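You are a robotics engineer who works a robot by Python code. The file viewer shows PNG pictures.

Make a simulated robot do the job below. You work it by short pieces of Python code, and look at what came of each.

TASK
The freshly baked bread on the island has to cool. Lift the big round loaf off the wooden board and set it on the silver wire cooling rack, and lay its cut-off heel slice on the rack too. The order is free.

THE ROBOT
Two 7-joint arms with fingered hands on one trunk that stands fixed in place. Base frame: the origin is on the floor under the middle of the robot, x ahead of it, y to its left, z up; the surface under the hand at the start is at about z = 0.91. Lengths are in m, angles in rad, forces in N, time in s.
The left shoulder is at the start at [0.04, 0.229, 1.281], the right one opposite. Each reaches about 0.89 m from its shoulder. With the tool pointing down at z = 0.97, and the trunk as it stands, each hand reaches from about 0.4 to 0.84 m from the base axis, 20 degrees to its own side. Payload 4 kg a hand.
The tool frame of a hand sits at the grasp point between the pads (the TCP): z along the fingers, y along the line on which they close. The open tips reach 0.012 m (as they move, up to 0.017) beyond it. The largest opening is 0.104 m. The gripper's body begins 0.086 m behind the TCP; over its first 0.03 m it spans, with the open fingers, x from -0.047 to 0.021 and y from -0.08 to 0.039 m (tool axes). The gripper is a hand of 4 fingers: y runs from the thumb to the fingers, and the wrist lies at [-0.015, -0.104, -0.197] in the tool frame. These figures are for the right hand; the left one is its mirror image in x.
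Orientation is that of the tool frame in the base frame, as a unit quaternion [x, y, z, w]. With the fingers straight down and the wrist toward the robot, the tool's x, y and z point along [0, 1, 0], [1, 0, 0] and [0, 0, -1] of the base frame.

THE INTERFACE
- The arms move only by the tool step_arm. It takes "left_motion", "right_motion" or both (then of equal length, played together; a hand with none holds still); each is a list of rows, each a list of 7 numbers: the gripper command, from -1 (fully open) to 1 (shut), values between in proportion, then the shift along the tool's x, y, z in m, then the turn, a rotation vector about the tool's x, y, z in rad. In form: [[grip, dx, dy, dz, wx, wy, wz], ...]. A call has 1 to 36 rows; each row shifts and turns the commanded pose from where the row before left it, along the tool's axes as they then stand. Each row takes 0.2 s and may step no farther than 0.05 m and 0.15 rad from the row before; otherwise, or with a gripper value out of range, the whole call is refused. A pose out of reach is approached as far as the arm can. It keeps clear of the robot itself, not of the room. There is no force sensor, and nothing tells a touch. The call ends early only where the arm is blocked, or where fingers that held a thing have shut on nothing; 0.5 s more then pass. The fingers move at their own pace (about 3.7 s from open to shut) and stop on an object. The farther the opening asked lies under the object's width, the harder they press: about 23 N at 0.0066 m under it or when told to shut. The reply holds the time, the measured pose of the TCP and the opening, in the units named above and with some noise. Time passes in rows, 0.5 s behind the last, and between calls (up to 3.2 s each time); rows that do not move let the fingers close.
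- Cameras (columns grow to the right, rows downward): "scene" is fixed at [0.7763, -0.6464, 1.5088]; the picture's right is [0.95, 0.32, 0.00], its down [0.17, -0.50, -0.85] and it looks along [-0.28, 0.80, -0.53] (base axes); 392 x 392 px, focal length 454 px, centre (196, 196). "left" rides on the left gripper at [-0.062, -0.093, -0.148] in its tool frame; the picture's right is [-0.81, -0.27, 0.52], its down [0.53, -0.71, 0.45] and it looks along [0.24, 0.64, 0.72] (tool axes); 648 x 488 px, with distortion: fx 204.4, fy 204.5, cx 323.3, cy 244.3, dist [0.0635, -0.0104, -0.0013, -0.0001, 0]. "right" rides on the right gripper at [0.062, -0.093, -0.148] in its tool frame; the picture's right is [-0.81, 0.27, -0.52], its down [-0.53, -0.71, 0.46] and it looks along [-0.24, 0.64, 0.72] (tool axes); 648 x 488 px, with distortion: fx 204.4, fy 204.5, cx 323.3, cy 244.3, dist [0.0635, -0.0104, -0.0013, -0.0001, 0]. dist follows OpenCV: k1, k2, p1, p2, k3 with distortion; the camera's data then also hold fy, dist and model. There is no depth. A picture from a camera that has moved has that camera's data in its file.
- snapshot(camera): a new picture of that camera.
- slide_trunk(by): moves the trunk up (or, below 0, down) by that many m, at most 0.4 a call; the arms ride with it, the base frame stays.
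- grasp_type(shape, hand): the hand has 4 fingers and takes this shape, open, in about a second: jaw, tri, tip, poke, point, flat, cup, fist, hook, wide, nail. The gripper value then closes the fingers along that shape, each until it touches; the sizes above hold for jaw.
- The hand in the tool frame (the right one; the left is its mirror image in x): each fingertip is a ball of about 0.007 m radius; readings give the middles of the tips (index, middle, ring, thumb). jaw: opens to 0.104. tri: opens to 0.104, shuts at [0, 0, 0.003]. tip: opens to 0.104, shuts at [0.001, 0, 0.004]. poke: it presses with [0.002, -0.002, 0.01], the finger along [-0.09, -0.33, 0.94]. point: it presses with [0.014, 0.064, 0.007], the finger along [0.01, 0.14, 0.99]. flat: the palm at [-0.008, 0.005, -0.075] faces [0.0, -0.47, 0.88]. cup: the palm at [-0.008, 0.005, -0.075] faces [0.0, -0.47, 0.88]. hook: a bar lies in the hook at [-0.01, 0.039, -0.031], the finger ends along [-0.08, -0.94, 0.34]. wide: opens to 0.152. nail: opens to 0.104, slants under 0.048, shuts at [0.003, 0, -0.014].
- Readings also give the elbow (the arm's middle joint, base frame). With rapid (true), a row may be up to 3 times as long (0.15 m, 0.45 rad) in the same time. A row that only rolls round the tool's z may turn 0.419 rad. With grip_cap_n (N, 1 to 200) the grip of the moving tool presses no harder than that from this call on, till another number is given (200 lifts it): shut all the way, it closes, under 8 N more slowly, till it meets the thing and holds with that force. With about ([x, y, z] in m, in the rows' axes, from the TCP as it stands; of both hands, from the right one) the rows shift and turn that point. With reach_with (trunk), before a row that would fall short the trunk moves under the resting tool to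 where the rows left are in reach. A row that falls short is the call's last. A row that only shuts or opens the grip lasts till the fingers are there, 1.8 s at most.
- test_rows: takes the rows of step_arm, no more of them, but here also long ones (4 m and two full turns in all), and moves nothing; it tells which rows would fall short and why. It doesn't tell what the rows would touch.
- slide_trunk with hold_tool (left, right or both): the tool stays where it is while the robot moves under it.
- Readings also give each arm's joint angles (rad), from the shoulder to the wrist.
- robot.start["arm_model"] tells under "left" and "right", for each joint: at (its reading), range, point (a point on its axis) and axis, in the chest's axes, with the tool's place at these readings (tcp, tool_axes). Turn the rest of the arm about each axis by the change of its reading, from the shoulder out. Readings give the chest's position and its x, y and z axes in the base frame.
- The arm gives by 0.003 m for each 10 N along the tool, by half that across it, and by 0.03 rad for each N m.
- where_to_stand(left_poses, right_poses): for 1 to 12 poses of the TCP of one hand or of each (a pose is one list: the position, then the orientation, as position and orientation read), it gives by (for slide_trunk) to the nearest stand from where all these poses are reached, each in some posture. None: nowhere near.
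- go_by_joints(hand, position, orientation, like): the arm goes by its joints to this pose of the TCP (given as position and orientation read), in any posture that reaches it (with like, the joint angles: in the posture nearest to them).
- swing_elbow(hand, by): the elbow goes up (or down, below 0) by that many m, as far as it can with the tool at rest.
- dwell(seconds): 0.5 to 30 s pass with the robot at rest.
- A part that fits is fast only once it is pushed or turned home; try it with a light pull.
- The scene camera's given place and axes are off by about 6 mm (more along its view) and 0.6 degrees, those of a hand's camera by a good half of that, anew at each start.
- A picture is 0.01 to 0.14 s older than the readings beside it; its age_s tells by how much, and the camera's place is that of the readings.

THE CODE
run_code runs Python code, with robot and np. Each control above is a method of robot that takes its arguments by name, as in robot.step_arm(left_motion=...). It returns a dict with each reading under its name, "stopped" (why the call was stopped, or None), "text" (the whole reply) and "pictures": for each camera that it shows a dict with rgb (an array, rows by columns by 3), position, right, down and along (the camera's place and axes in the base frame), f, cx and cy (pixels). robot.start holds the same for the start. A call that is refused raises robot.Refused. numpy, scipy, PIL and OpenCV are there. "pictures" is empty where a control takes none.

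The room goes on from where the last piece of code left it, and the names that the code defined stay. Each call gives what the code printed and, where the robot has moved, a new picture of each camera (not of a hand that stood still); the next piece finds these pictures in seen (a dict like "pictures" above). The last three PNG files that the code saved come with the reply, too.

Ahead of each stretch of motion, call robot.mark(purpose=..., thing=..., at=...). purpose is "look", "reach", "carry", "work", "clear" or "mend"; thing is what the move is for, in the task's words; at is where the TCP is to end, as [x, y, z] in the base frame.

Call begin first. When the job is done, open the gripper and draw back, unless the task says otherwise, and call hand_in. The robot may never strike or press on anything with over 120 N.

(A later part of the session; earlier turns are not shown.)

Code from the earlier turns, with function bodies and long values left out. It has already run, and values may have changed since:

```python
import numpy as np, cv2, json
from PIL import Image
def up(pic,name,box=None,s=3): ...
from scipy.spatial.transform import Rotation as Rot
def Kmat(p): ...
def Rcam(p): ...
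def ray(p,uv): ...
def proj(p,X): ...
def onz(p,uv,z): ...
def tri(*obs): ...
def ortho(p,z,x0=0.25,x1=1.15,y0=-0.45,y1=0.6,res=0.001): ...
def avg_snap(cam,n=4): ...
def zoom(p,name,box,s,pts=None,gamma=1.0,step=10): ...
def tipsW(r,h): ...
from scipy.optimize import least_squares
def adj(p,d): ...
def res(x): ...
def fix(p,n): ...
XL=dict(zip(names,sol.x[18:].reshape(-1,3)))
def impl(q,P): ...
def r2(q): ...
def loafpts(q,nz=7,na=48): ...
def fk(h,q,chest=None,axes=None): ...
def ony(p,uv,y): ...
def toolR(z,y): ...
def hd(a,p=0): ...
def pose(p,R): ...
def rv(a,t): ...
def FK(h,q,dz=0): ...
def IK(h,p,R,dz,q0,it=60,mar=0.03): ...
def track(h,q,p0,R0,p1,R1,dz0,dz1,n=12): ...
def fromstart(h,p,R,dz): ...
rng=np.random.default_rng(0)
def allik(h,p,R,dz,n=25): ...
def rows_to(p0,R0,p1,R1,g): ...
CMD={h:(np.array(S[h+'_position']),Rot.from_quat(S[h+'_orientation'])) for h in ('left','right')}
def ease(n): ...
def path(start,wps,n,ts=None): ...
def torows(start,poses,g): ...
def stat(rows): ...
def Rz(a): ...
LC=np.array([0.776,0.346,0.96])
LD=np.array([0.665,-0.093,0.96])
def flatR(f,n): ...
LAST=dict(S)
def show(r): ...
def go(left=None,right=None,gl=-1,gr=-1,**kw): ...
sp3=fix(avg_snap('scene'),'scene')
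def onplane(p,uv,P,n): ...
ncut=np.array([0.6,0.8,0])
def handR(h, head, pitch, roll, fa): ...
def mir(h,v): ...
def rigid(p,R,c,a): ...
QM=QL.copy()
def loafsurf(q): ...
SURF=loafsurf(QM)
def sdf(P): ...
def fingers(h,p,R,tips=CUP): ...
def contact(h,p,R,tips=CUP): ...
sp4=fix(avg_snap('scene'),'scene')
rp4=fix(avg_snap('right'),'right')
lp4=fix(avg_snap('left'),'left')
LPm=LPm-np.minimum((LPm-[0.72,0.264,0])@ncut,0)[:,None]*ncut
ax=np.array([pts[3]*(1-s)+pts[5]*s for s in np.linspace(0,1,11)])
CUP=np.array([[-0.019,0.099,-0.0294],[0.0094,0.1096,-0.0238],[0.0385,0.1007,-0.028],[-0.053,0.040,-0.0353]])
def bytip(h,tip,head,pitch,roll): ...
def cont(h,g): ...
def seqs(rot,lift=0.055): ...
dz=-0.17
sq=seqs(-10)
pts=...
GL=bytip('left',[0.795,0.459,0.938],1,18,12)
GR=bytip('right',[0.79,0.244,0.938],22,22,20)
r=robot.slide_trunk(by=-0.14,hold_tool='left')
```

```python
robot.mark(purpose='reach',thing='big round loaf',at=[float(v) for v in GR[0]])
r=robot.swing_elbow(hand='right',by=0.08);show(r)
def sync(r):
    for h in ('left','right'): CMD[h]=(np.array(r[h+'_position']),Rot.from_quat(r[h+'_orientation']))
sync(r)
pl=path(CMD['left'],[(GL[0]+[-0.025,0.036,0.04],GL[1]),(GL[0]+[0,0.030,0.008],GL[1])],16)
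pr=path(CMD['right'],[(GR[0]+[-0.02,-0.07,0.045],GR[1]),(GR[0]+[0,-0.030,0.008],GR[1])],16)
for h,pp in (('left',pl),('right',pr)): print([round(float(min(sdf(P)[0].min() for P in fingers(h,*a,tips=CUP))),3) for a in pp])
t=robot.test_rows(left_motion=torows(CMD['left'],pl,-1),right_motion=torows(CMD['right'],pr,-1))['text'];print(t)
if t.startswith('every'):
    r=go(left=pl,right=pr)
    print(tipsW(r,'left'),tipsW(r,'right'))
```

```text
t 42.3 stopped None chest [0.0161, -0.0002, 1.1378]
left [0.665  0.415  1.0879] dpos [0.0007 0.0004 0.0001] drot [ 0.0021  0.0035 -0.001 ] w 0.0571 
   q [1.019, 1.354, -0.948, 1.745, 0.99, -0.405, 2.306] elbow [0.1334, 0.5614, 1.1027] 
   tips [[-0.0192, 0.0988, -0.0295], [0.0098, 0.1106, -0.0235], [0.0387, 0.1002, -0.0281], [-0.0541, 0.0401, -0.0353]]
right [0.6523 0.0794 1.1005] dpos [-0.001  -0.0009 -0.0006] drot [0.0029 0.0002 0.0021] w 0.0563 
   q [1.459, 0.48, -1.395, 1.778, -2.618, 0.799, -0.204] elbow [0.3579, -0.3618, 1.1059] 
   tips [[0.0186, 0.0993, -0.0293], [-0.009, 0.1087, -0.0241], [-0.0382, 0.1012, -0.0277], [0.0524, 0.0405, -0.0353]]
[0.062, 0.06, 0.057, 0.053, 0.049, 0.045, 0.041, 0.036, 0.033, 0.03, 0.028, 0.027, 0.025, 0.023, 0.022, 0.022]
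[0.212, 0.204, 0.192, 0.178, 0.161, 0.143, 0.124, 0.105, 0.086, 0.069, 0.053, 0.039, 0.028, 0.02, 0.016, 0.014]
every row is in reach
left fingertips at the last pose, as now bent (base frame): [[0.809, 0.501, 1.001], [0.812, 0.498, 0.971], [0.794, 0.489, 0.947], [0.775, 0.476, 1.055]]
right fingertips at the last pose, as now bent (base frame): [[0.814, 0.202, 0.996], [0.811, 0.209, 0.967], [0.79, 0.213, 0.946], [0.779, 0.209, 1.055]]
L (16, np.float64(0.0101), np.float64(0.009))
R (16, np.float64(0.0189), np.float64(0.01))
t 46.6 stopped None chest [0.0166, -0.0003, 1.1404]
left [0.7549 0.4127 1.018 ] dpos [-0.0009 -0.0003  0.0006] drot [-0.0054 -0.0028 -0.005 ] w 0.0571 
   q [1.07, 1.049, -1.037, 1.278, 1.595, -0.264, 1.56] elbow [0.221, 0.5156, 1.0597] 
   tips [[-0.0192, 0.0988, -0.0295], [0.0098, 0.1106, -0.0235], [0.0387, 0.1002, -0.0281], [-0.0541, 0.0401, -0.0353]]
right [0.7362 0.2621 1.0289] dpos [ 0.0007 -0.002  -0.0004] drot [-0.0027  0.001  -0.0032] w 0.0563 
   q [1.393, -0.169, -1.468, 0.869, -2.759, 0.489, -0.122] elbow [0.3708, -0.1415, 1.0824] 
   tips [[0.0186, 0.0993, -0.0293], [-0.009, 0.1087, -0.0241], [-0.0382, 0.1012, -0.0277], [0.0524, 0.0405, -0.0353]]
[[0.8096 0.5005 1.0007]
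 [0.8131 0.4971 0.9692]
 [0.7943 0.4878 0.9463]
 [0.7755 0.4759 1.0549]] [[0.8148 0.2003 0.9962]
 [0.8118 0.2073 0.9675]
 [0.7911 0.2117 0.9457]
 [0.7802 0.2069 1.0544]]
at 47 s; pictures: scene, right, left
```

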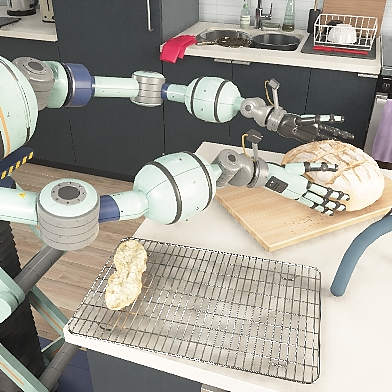

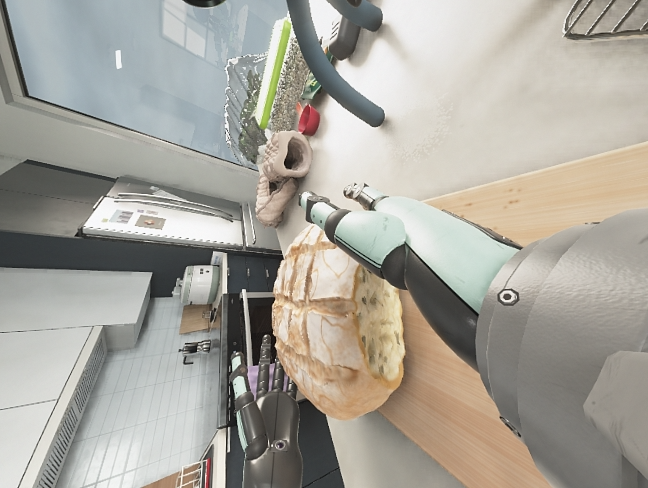

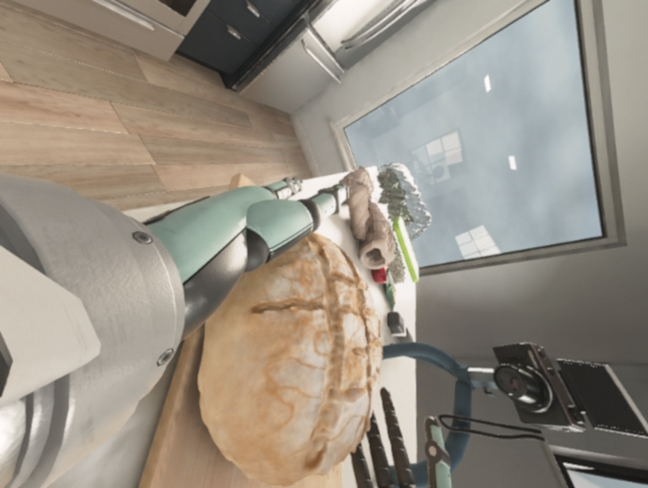

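```python
def views(tag=None):
    s_,r_,l_=fix(avg_snap('scene',2),'scene'),fix(avg_snap('right',2),'right'),fix(avg_snap('left',2),'left')
    a=Image.fromarray(r_['rgb']).crop((220,140,500,488)).rotate(-90,expand=True)
    b=Image.fromarray(l_['rgb']).crop((148,140,428,488)).rotate(90,expand=True)
    im=Image.fromarray(np.hstack([np.array(b),np.array(a)]));im.resize((im.width*2,im.height*2),Image.BICUBIC).save('a.png')
    c=proj(s_,(tipsW(LAST,'left')[1]+tipsW(LAST,'right')[1])/2-[0.04,0,0])[0].astype(int)
    x0=int(np.clip(c[0]-105,0,392-210));y0=int(np.clip(c[1]-85,0,392-180))
    zoom(s_,'b.png',(x0,y0,x0+210,y0+180),5,gamma=2)
    return s_,r_,l_
V0=views();Image.open('a.png').save('c.png');R0=dict(LAST)
robot.mark(purpose='reach',thing='big round loaf',at=[float(v) for v in GR[0]])
pl=path(CMD['left'],[(GL[0]+[0,0.02,0.001],GL[1]),(GL[0]+[0,0.005,0.0],GL[1])],7)
pr=path(CMD['right'],[(GR[0]+[0,-0.02,0.001],GR[1]),(GR[0]+[0,-0.005,0.0],GR[1])],7)
r=go(left=pl,right=pr)
def defl(r):
    for h in ('left','right'):
        print(h,'finger give mm',(Rot.from_quat(r[h+'_orientation']).apply(np.array(r[h+'_fingertips'])-np.array(R0[h+'_fingertips']))*1000).round(1).tolist(),'\n  tips',tipsW(r,h).round(4).tolist())
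defl(r);V1=views()
```

```text
L (7, np.float64(0.0051), np.float64(0.0))
R (7, np.float64(0.0051), np.float64(0.0))
t 48.5 stopped None chest [0.0162, 0.0003, 1.142]
left [0.7553 0.3883 1.0094] dpos [-0.0005  0.0003  0.    ] drot [-0.0018 -0.0014 -0.0057] w 0.0572 
   q [1.082, 1.045, -1.098, 1.333, 1.335, -0.222, 1.843] elbow [0.2197, 0.512, 1.0612] 
   tips [[-0.0192, 0.0988, -0.0295], [0.0098, 0.1106, -0.0235], [0.0381, 0.0999, -0.0292], [-0.0541, 0.0401, -0.0353]]
right [0.7382 0.2873 1.0212] dpos [ 0.0027 -0.0018 -0.0001] drot [-0.0095  0.0055 -0.0044] w 0.0575 
   q [1.393, -0.278, -1.484, 0.702, -2.726, 0.431, -0.152] elbow [0.3582, -0.1058, 1.0872] 
   tips [[0.0186, 0.0993, -0.0293], [-0.0096, 0.1115, -0.0255], [-0.038, 0.1015, -0.0293], [0.0524, 0.0405, -0.0353]]
left finger give mm [[0.0, 0.0, 0.0], [0.0, 0.0, 0.0], [-0.8, 0.8, 0.7], [0.0, 0.0, 0.0]] 
  tips [[0.81, 0.4762, 0.9924], [0.8135, 0.4728, 0.9609], [0.7939, 0.4644, 0.9386], [0.776, 0.4514, 1.0465]]
right finger give mm [[0.0, 0.0, 0.0], [1.5, -2.1, -1.9], [-0.2, -1.6, 0.0], [0.0, 0.0, 0.0]] 
  tips [[0.8166, 0.2252, 0.9885], [0.8149, 0.2299, 0.958], [0.7924, 0.2346, 0.9382], [0.7822, 0.2322, 1.0469]]
at 48 s; pictures: scene, right, left, c.png, a.png, b.png
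```

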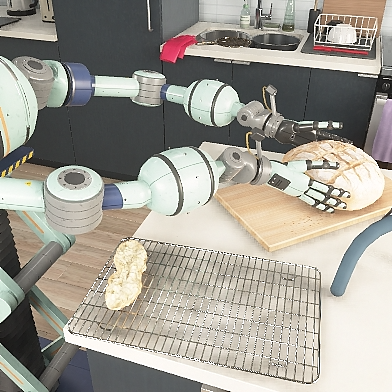

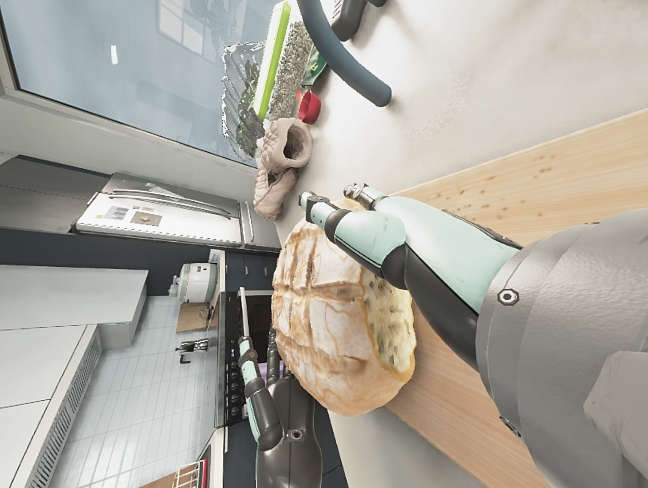

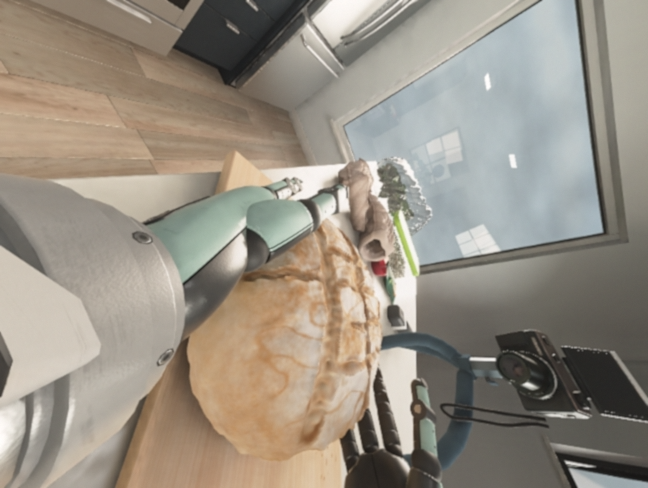

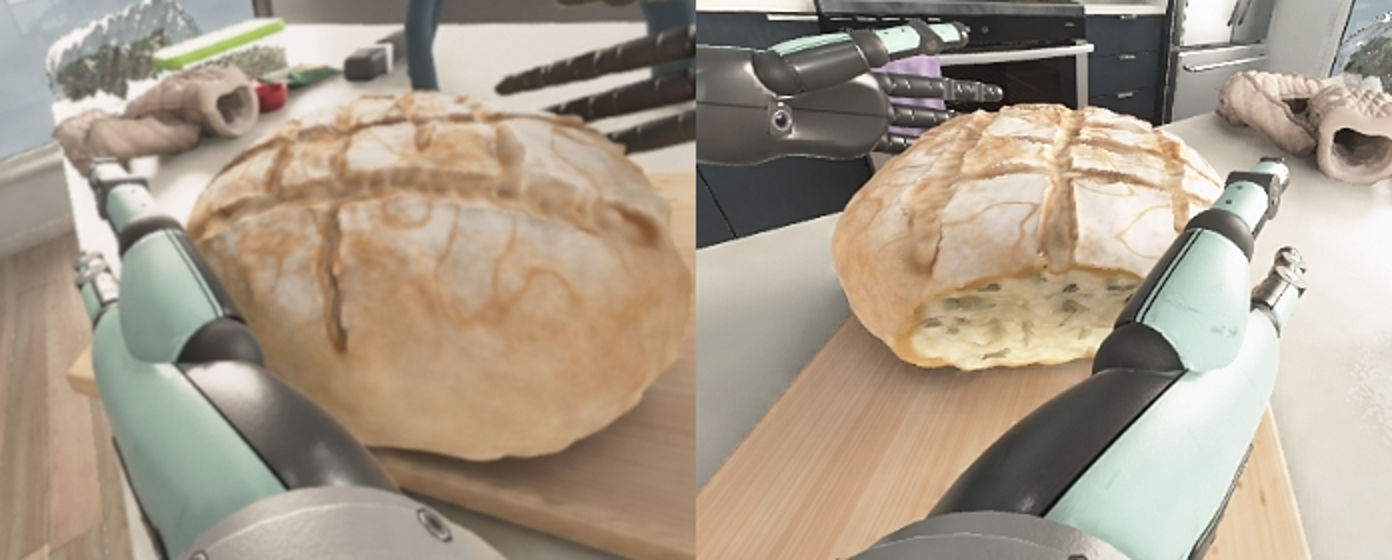

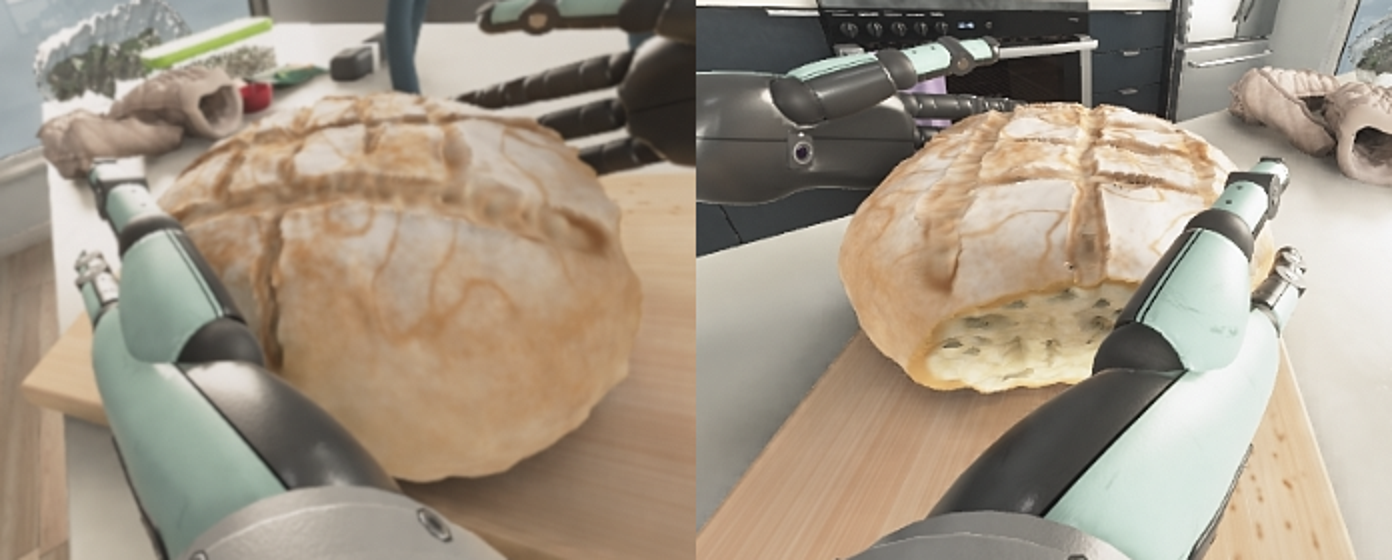

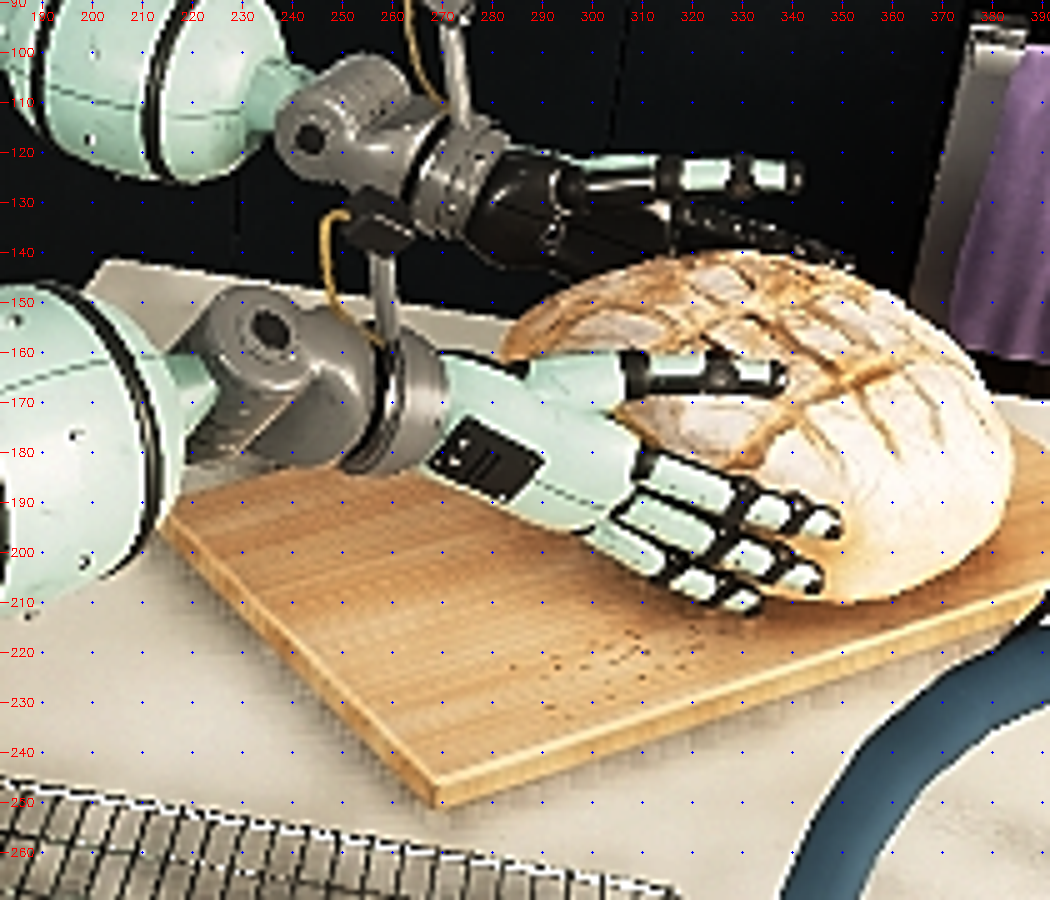

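```python
pl=path(CMD['left'],[(GL[0]+[0,-0.006,0.0],GL[1])],4)
pr=path(CMD['right'],[(GR[0]+[0,0.002,0.0],GR[1])],4)
r=go(left=pl,right=pr);defl(r);V2=views()
```

```text
L (4, np.float64(0.0036), np.float64(0.0))
R (4, np.float64(0.0023), np.float64(0.0))
t 49.8 stopped None chest [0.0162, 0.0007, 1.142]
left [0.7548 0.3806 1.0086] dpos [-0.001   0.0036 -0.0008] drot [ 0.0054 -0.0005 -0.0005] w 0.0597 
   q [1.056, 1.033, -1.059, 1.356, 1.192, -0.246, 1.96] elbow [0.2202, 0.512, 1.0573] 
   tips [[-0.0192, 0.0988, -0.0295], [0.0098, 0.1106, -0.0235], [0.0384, 0.1011, -0.0289], [-0.0541, 0.0401, -0.0353]]
right [0.7384 0.291  1.0186] dpos [ 0.0029 -0.0051 -0.0027] drot [-0.0163  0.0056 -0.0097] w 0.0568 
   q [1.396, -0.309, -1.491, 0.653, -2.714, 0.421, -0.162] elbow [0.3552, -0.0929, 1.0875] 
   tips [[0.0186, 0.0993, -0.0293], [-0.0089, 0.1099, -0.0245], [-0.038, 0.1015, -0.0293], [0.0524, 0.0405, -0.0353]]
left finger give mm [[0.0, 0.0, 0.0], [0.0, 0.0, 0.0], [0.2, 1.2, -0.0], [0.0, 0.0, 0.0]] 
  tips [[0.809, 0.4689, 0.9922], [0.8125, 0.4658, 0.9606], [0.7938, 0.4579, 0.9376], [0.7752, 0.4435, 1.0461]]
right finger give mm [[0.0, 0.0, 0.0], [0.9, -0.8, -0.5], [-0.3, -1.6, 0.0], [0.0, 0.0, 0.0]] 
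  tips [[0.8164, 0.2283, 0.9863], [0.8142, 0.2341, 0.9571], [0.7923, 0.2375, 0.9359], [0.7821, 0.2359, 1.0447]]
at 50 s; pictures: scene, right, left, a.png, b.png
```

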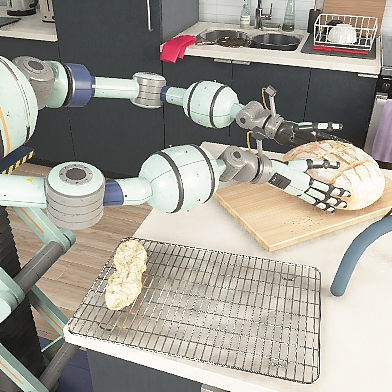

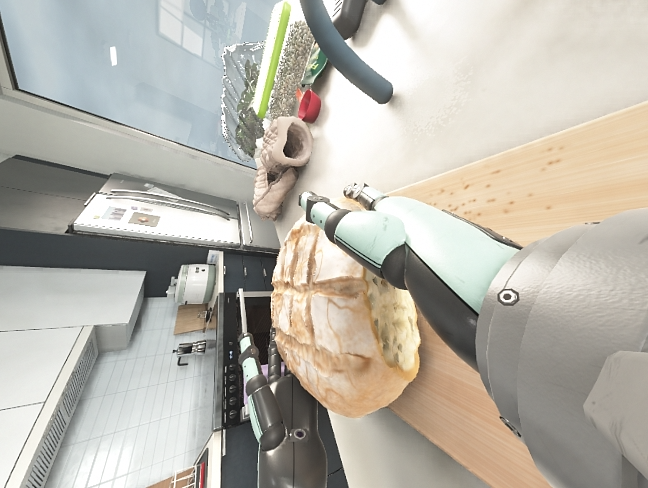

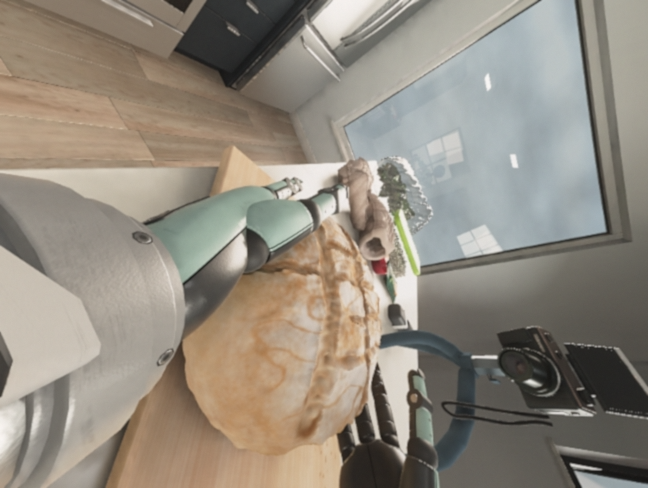

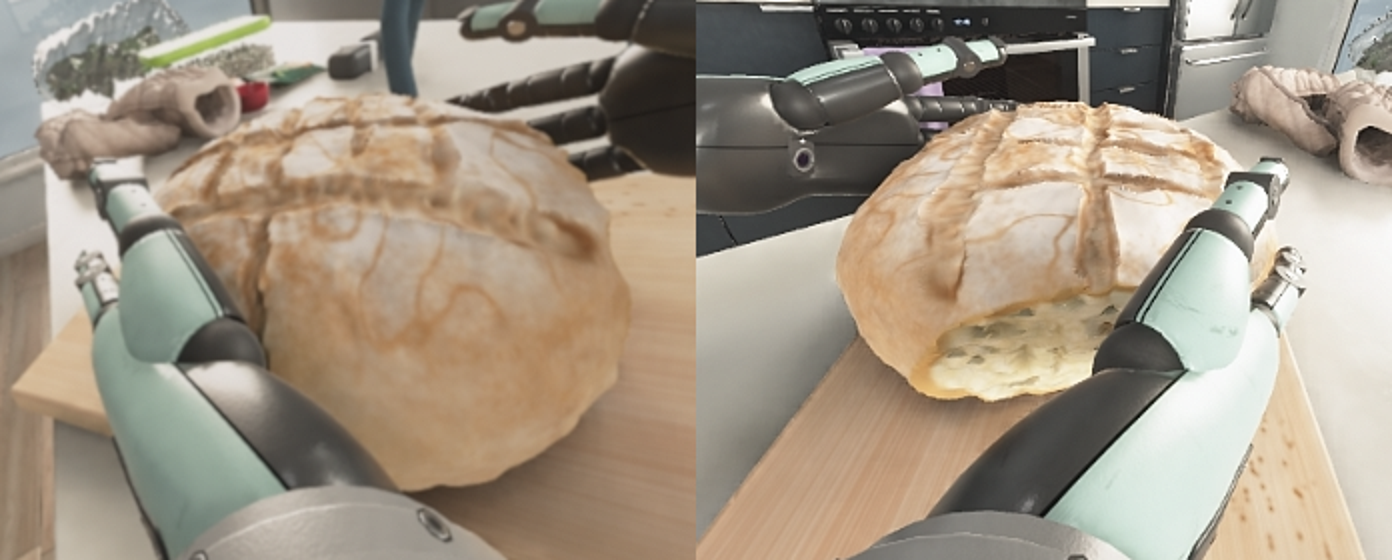

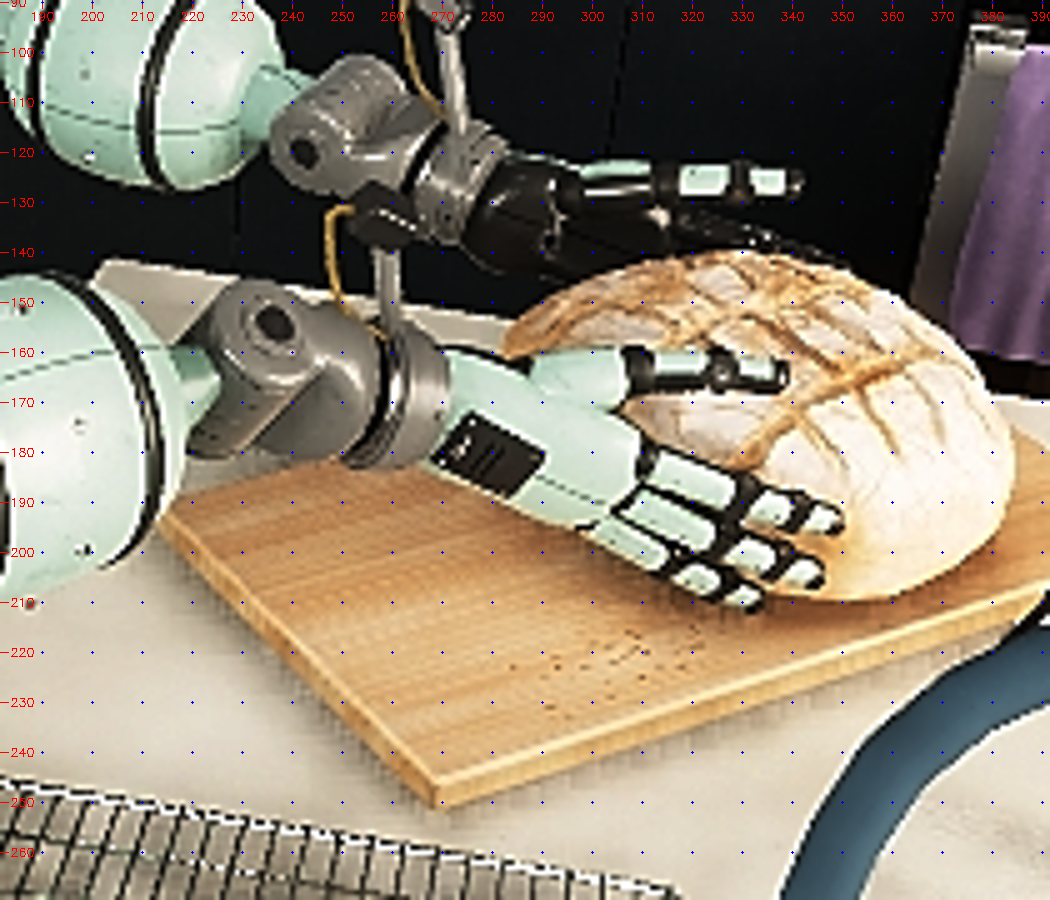

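```python
HL=(GL[0]+[0,-0.012,0],GL[1]);HR=(GR[0]+[0,0.005,0],GR[1])
robot.mark(purpose='carry',thing='big round loaf',at=[float(v) for v in rigid(*HR,LD,-10)[0]])
d1=np.array([-0.001,-0.001,0.004]);d2=np.array([-0.006,-0.006,0.032])
pl=path(CMD['left'],[(HL[0]+d1,HL[1]),(HL[0]+d2,HL[1])],9,ts=[0.25,1])
pr=path(CMD['right'],[(HR[0]+d1,HR[1]),(HR[0]+d2,HR[1])],9,ts=[0.25,1])
t=robot.test_rows(left_motion=torows(CMD['left'],pl,-1),right_motion=torows(CMD['right'],pr,-1))['text'];print(t.split('\n')[0])
if t.startswith('every'):
    r=go(left=pl,right=pr);defl(r);V3=views()
```

```text
every row is in reach
L (9, np.float64(0.006), np.float64(0.0))
R (9, np.float64(0.006), np.float64(0.0))
t 52.1 stopped None chest [0.0174, 0.0013, 1.1415]
left [0.7496 0.3698 1.0373] dpos [-0.0002  0.0048 -0.0041] drot [0.0028 0.0064 0.005 ] w 0.059 
   q [1.051, 1.045, -0.983, 1.44, 1.063, -0.347, 2.093] elbow [0.2161, 0.5139, 1.058] 
   tips [[-0.0192, 0.0988, -0.0295], [0.0083, 0.1083, -0.0213], [0.0383, 0.0997, -0.0282], [-0.0541, 0.0401, -0.0353]]
right [0.7339 0.2877 1.0492] dpos [ 0.0044 -0.0054 -0.0041] drot [-0.0142  0.0141 -0.0162] w 0.0577 
   q [1.445, -0.255, -1.477, 0.777, -2.672, 0.511, -0.164] elbow [0.3629, -0.1128, 1.103] 
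   tips [[0.0186, 0.0993, -0.0293], [-0.0101, 0.1081, -0.021], [-0.0383, 0.1006, -0.0281], [0.0524, 0.0405, -0.0353]]
left finger give mm [[0.0, 0.0, 0.0], [0.3, -2.8, 2.1], [-0.3, -0.2, 0.6], [0.0, 0.0, 0.0]] 
  tips [[0.8032, 0.4583, 1.0203], [0.8068, 0.4524, 0.9908], [0.7873, 0.4457, 0.9664], [0.7699, 0.4329, 1.0745]]
right finger give mm [[0.0, 0.0, 0.0], [0.2, 3.3, -0.7], [-0.7, -0.2, 0.2], [0.0, 0.0, 0.0]] 
  tips [[0.8113, 0.2245, 1.0162], [0.8081, 0.2345, 0.9868], [0.7864, 0.2355, 0.9661], [0.7775, 0.2322, 1.0748]]
at 52 s; pictures: scene, right, left, a.png, b.png
```

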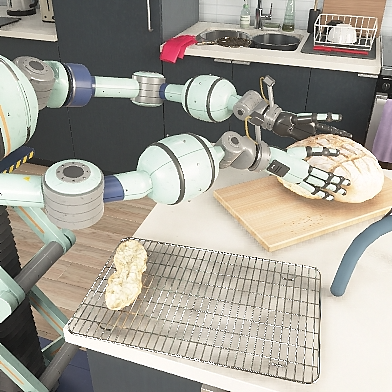

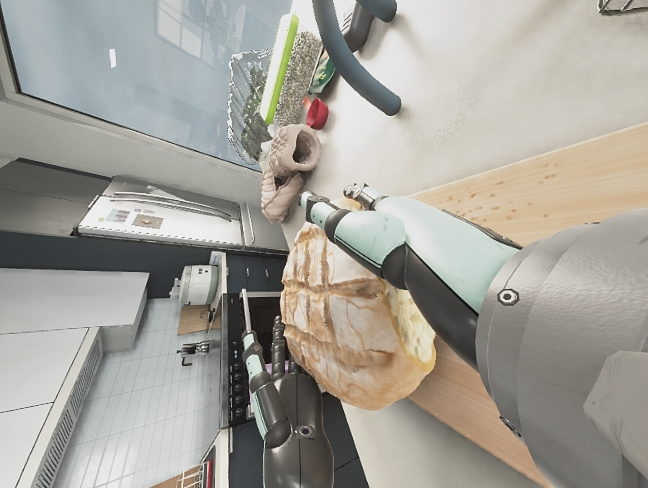

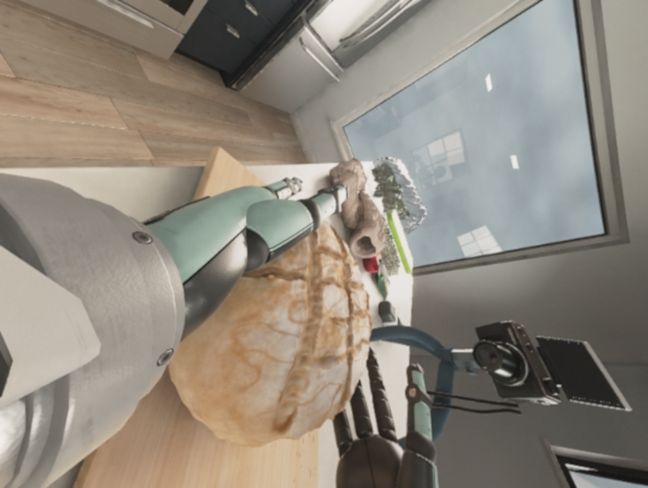

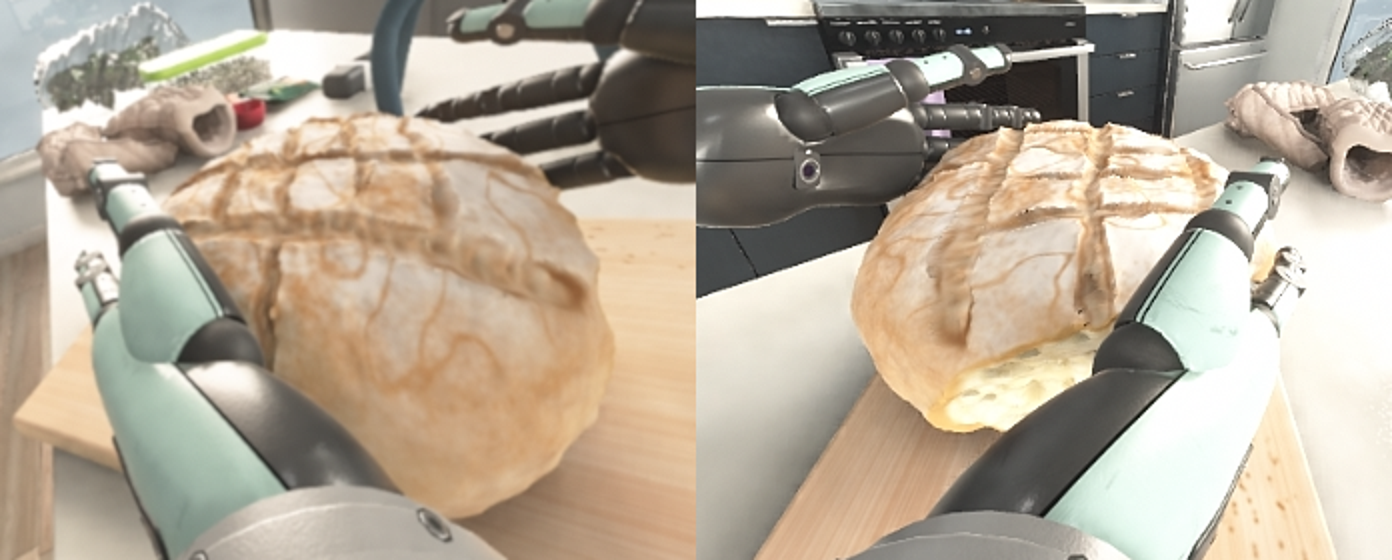

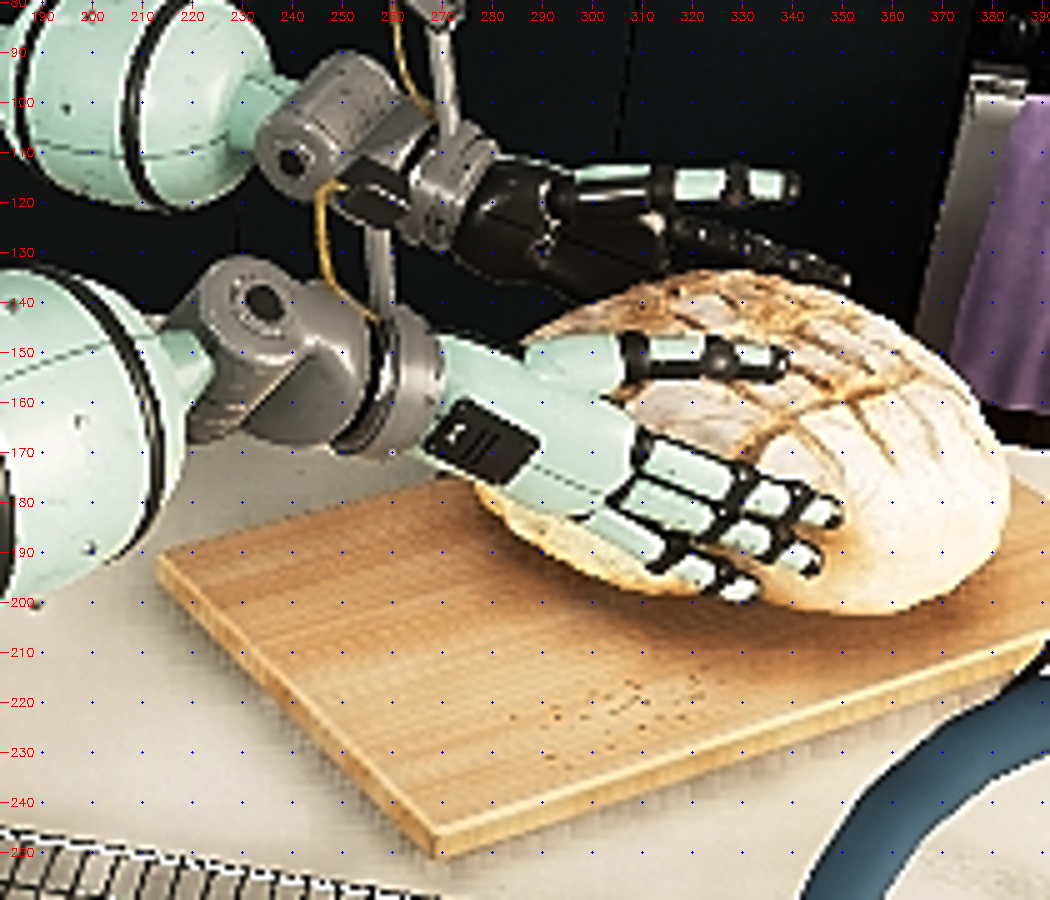

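```python
from scipy.ndimage import map_coordinates, gaussian_filter
TOP=SURF[(SURF[:,2]>0.985)];TOP=TOP[rng.random(len(TOP))<np.linalg.norm(TOP[:,:2]-LC[:2],axis=1)*4]
e_=1e-3;NT=np.stack([impl(QM,TOP+e_*np.eye(3)[i])-impl(QM,TOP) for i in range(3)],1);NT/=np.linalg.norm(NT,axis=1)[:,None]
def feat(p,s):
    a=p['rgb'].astype(float);g=(a[...,0]-a[...,2])/(a.sum(2)+30)
    return gaussian_filter(g,s)-gaussian_filter(g,10)*0.7
def breadmask(p):
    a=p['rgb'].astype(float);m=(a[...,0]>110)&(a[...,0]>=a[...,1]-1)
    return cv2.erode(m.astype(np.uint8),np.ones((5,5)))
def samp(im,uv): return map_coordinates(im,[uv[:,1],uv[:,0]],order=1,mode='nearest')
REF=(sp3,V0[1],V0[2])
def loafpose(V,x0):
    x=np.array(x0,float)
    def tf(x,P): return Rot.from_rotvec(x[3:]).apply(P-LC)+LC+x[:3]
    for s in (4,2.5,1.5,1):
        D=[]
        for a,b in zip(REF,V):
            v=a['position']-TOP;v/=np.linalg.norm(v,axis=1)[:,None]
            v2=b['position']-tf(x,TOP);v2/=np.linalg.norm(v2,axis=1)[:,None]
            ok=((v*NT).sum(1)>0.3)&((v2*Rot.from_rotvec(x[3:]).apply(NT)).sum(1)>0.3)&(samp(breadmask(a).astype(float),proj(a,TOP))>0.9)&(samp(breadmask(b).astype(float),proj(b,tf(x,TOP)))>0.9)
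            D.append((TOP[ok],samp(feat(a,s),proj(a,TOP[ok])),feat(b,s),b))
        def rr(x):
            o=[]
            for P,c,im,b in D:
                d=samp(im,proj(b,tf(x,P)));o.append((d-d.mean())/d.std()-(c-c.mean())/c.std())
            return np.concatenate(o)
        so=least_squares(lambda y:rr((y-1)*[.1,.1,.1,1,1,1]),x/[.1,.1,.1,1,1,1]+1,diff_step=2e-3,loss='soft_l1',max_nfev=25);x=(so.x-1)*[.1,.1,.1,1,1,1]
    Pn=tf(x,SURF);i=Pn[:,2].argmin()
    print('centre',LC+x[:3],'rot deg',np.degrees(x[3:]).round(1),'rms',np.sqrt((so.fun**2).mean()).round(2),'lowest',Pn[i]);return x
x1=loafpose(V1,np.zeros(6));x2=loafpose(V2,x1);x3=loafpose(V3,[-0.005,-0.005,0.018,0,-0.12,0])
```

```text
centre [0.7754 0.348  0.9601] rot deg [0.5 0.1 0.6] rms 0.33 lowest [0.7773 0.3362 0.926 ]
centre [0.7762 0.3472 0.9605] rot deg [ 1.  -0.4  1.1] rms 0.35 lowest [0.7694 0.3304 0.9263]
centre [0.7695 0.3424 0.9793] rot deg [ 1.9 -3.5  2.6] rms 0.64 lowest [0.7349 0.3233 0.9436]
at 52 s; pictures: none, as the robot has not moved
```

```python
OB=(LC+d2,Rz(0))
def both(obs,sq):
    sq=np.broadcast_to(sq,len(obs))
    L=[(c+R.apply(HL[0]+[0,-s/2,0]-LC),R*HL[1]) for (c,R),s in zip(obs,sq)]
    R_=[(c+R.apply(HR[0]+[0,s/2,0]-LC),R*HR[1]) for (c,R),s in zip(obs,sq)]
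    return L,R_
obs=path(OB,[(np.array([0.75,0.315,1.008]),Rz(-0.5)),(np.array([0.705,0.23,1.016]),Rz(-2))],14)
pl,pr=both(obs,np.minimum(np.arange(1,15)*0.001,0.004))
robot.mark(purpose='carry',thing='big round loaf',at=[float(v) for v in rigid(*HR,LD,-10)[0]])
t=robot.test_rows(left_motion=torows(CMD['left'],pl,-1),right_motion=torows(CMD['right'],pr,-1))['text'];print(t.split('\n')[0])
if t.startswith('every'):
    r=go(left=pl,right=pr);defl(r);V4=views()
    x4=loafpose(V4,x3+np.r_[obs[-1][0]-OB[0],0,0,np.radians(-2)]);OB=obs[-1];print(LC+x4[:3]-OB[0])
```

```text
every row is in reach
L (14, np.float64(0.0131), np.float64(0.004))
R (14, np.float64(0.0131), np.float64(0.004))
t 55.6 stopped None chest [0.0161, 0.0005, 1.1398]
left [0.6862 0.2577 1.0631] dpos [ 0.0006  0.004  -0.0023] drot [0.0035 0.0072 0.0114] w 0.0591 
   q [0.894, 1.021, -0.798, 1.871, 0.572, -0.658, 2.564] elbow [0.2108, 0.5121, 1.0288] 
   tips [[-0.0192, 0.0988, -0.0295], [0.0091, 0.1105, -0.0244], [0.0374, 0.1005, -0.0278], [-0.0541, 0.0401, -0.0353]]
right [0.6648 0.1818 1.0736] dpos [ 0.0018 -0.0047 -0.0037] drot [-0.0114  0.0104 -0.0127] w 0.0579 
   q [1.47, 0.18, -1.497, 1.539, -2.794, 0.845, 0.068] elbow [0.3846, -0.2624, 1.1054] 
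   tips [[0.0186, 0.0993, -0.0293], [-0.0092, 0.1082, -0.0229], [-0.0382, 0.1013, -0.0266], [0.0524, 0.0405, -0.0353]]
left finger give mm [[0.0, 0.0, 0.0], [-0.4, 0.8, 0.7], [0.8, 0.2, 1.1], [0.0, 0.0, 0.0]] 
  tips [[0.7423, 0.3447, 1.046], [0.745, 0.3422, 1.0152], [0.727, 0.3329, 0.9928], [0.7083, 0.3202, 1.1003]]
right finger give mm [[0.0, 0.0, 0.0], [-0.0, 1.3, 0.1], [0.5, 1.0, -0.1], [0.0, 0.0, 0.0]] 
  tips [[0.7403, 0.1163, 1.0407], [0.7373, 0.1245, 1.0121], [0.7171, 0.1293, 0.9904], [0.7065, 0.1249, 1.0992]]
centre [0.7046 0.2324 0.9952] rot deg [ 2.7 -2.1  1.5] rms 0.7 lowest [0.6827 0.2026 0.9599]
[-0.0004  0.0024 -0.0208]
at 56 s; pictures: scene, right, left, a.png, b.png
```

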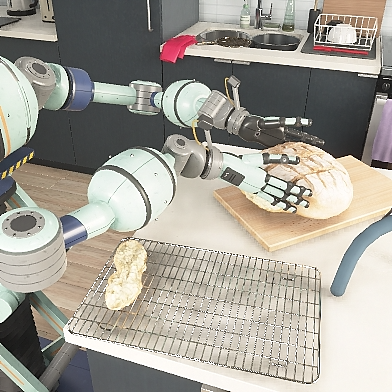

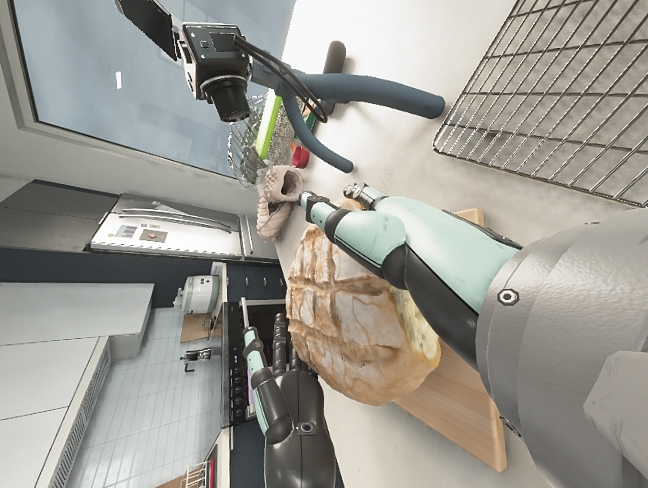

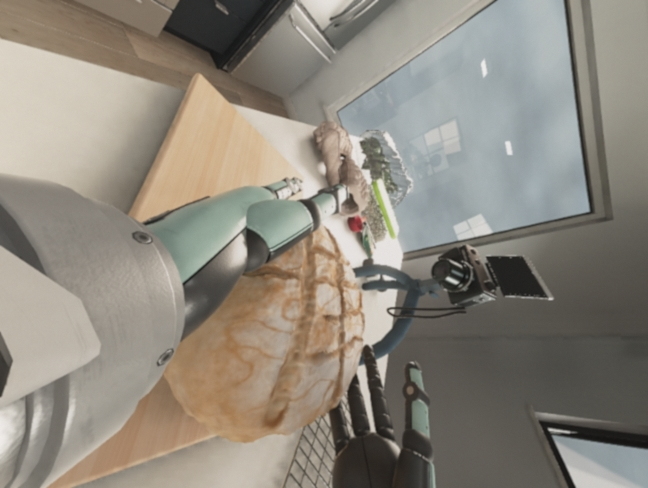

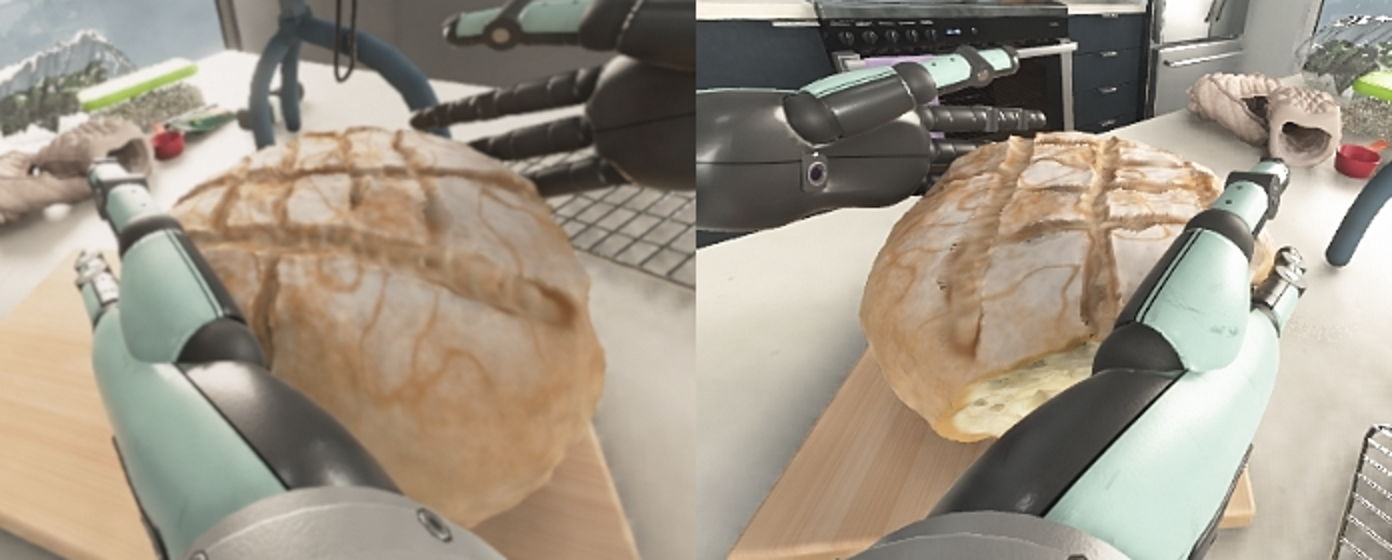

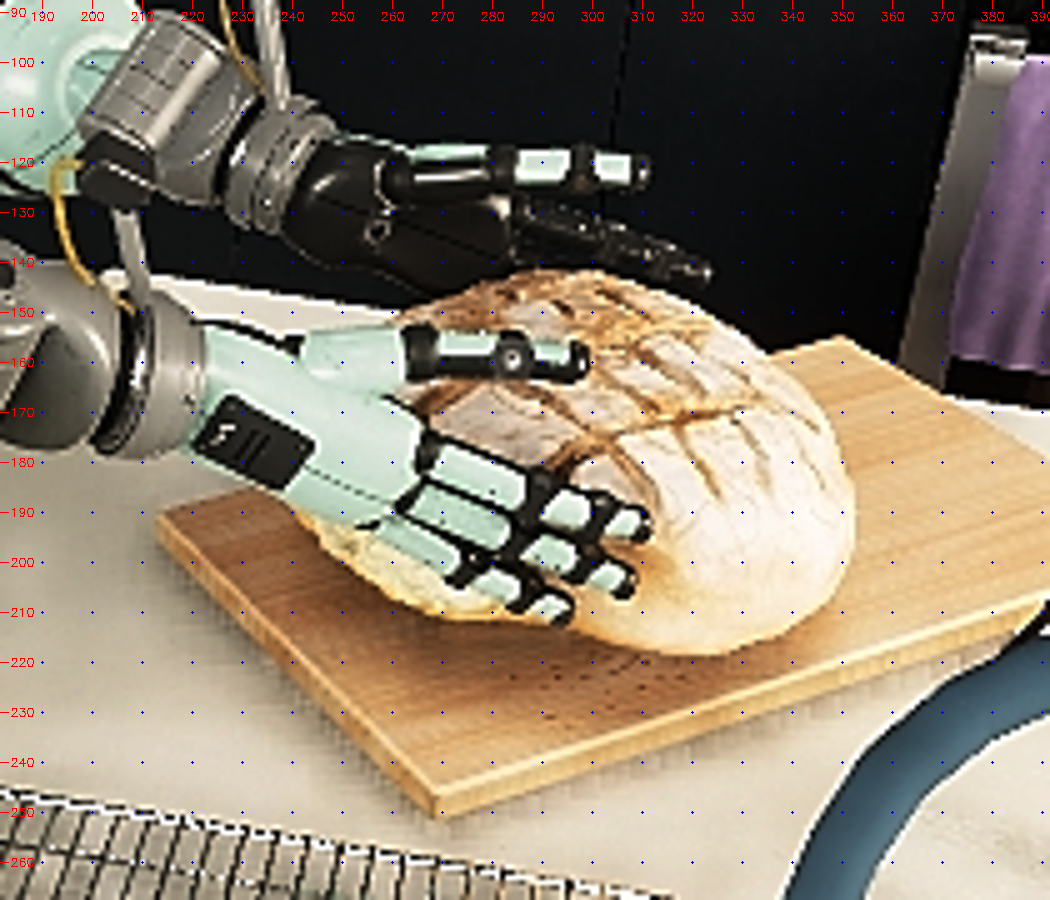

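```python
LD=np.array([0.661,-0.094,0.96])
obs=path(OB,[(np.array([0.668,0.09,1.02]),Rz(-5)),(np.array([0.661,-0.05,1.018]),Rz(-9)),(LD+[0,0,0.05],Rz(-10))],21)
pl,pr=both(obs,0.004+np.minimum(np.arange(1,22)*0.0007,0.005))
robot.mark(purpose='carry',thing='big round loaf',at=[float(v) for v in rigid(*HR,LD+[0,0,0.01],-10)[0]])
t=robot.test_rows(left_motion=torows(CMD['left'],pl,-1),right_motion=torows(CMD['right'],pr,-1))['text'];print(t.split('\n')[0])
if t.startswith('every'):
    r=go(left=pl,right=pr);defl(r);V5=views()
    x5=loafpose(V5,x4+np.r_[obs[-1][0]-OB[0],0,0,np.radians(-8)]);OB=obs[-1];print(LC+x5[:3]-OB[0])
```

```text
every row is in reach
L (21, np.float64(0.022), np.float64(0.011))
R (21, np.float64(0.0217), np.float64(0.011))
t 60.4 stopped None chest [0.0158, 0.0002, 1.1399]
left [ 0.6455 -0.0666  1.0564] dpos [ 0.0009  0.0037 -0.003 ] drot [0.0053 0.0017 0.0076] w 0.059 
   q [0.902, 0.265, -0.895, 1.869, 0.086, -1.114, 2.604] elbow [0.3204, 0.2953, 0.9468] 
   tips [[-0.0192, 0.0988, -0.0295], [0.0091, 0.1105, -0.0244], [0.0374, 0.1007, -0.0294], [-0.0541, 0.0401, -0.0353]]
right [ 0.6144 -0.1321  1.0687] dpos [ 0.0006 -0.0033 -0.0026] drot [-0.012   0.0139 -0.0081] w 0.0579 
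   q [1.428, 1.047, -1.478, 2.131, -2.742, 0.705, 0.037] elbow [0.2361, -0.5084, 1.114] 
   tips [[0.0186, 0.0993, -0.0293], [-0.0092, 0.1082, -0.0229], [-0.0374, 0.1024, -0.0298], [0.0524, 0.0405, -0.0353]]
left finger give mm [[0.0, 0.0, 0.0], [-0.3, 0.8, 0.7], [0.1, 1.6, 1.1], [0.0, 0.0, 0.0]] 
  tips [[0.7135, 0.0115, 1.0397], [0.716, 0.0087, 1.0089], [0.6963, 0.0035, 0.9864], [0.6762, -0.0079, 1.0938]]
right finger give mm [[0.0, 0.0, 0.0], [0.2, 1.3, 0.1], [0.1, -2.5, 0.1], [0.0, 0.0, 0.0]] 
  tips [[0.6803, -0.2072, 1.0358], [0.6784, -0.1988, 1.0072], [0.6585, -0.1948, 0.9857], [0.6481, -0.194, 1.0944]]
centre [ 0.6646 -0.0948  0.9828] rot deg [ -1.1 -13.5  -8.7] rms 0.83 lowest [ 0.5879 -0.0802  0.9366]
[ 0.0036 -0.0008 -0.0272]
at 60 s; pictures: scene, right, left, a.png, b.png
```

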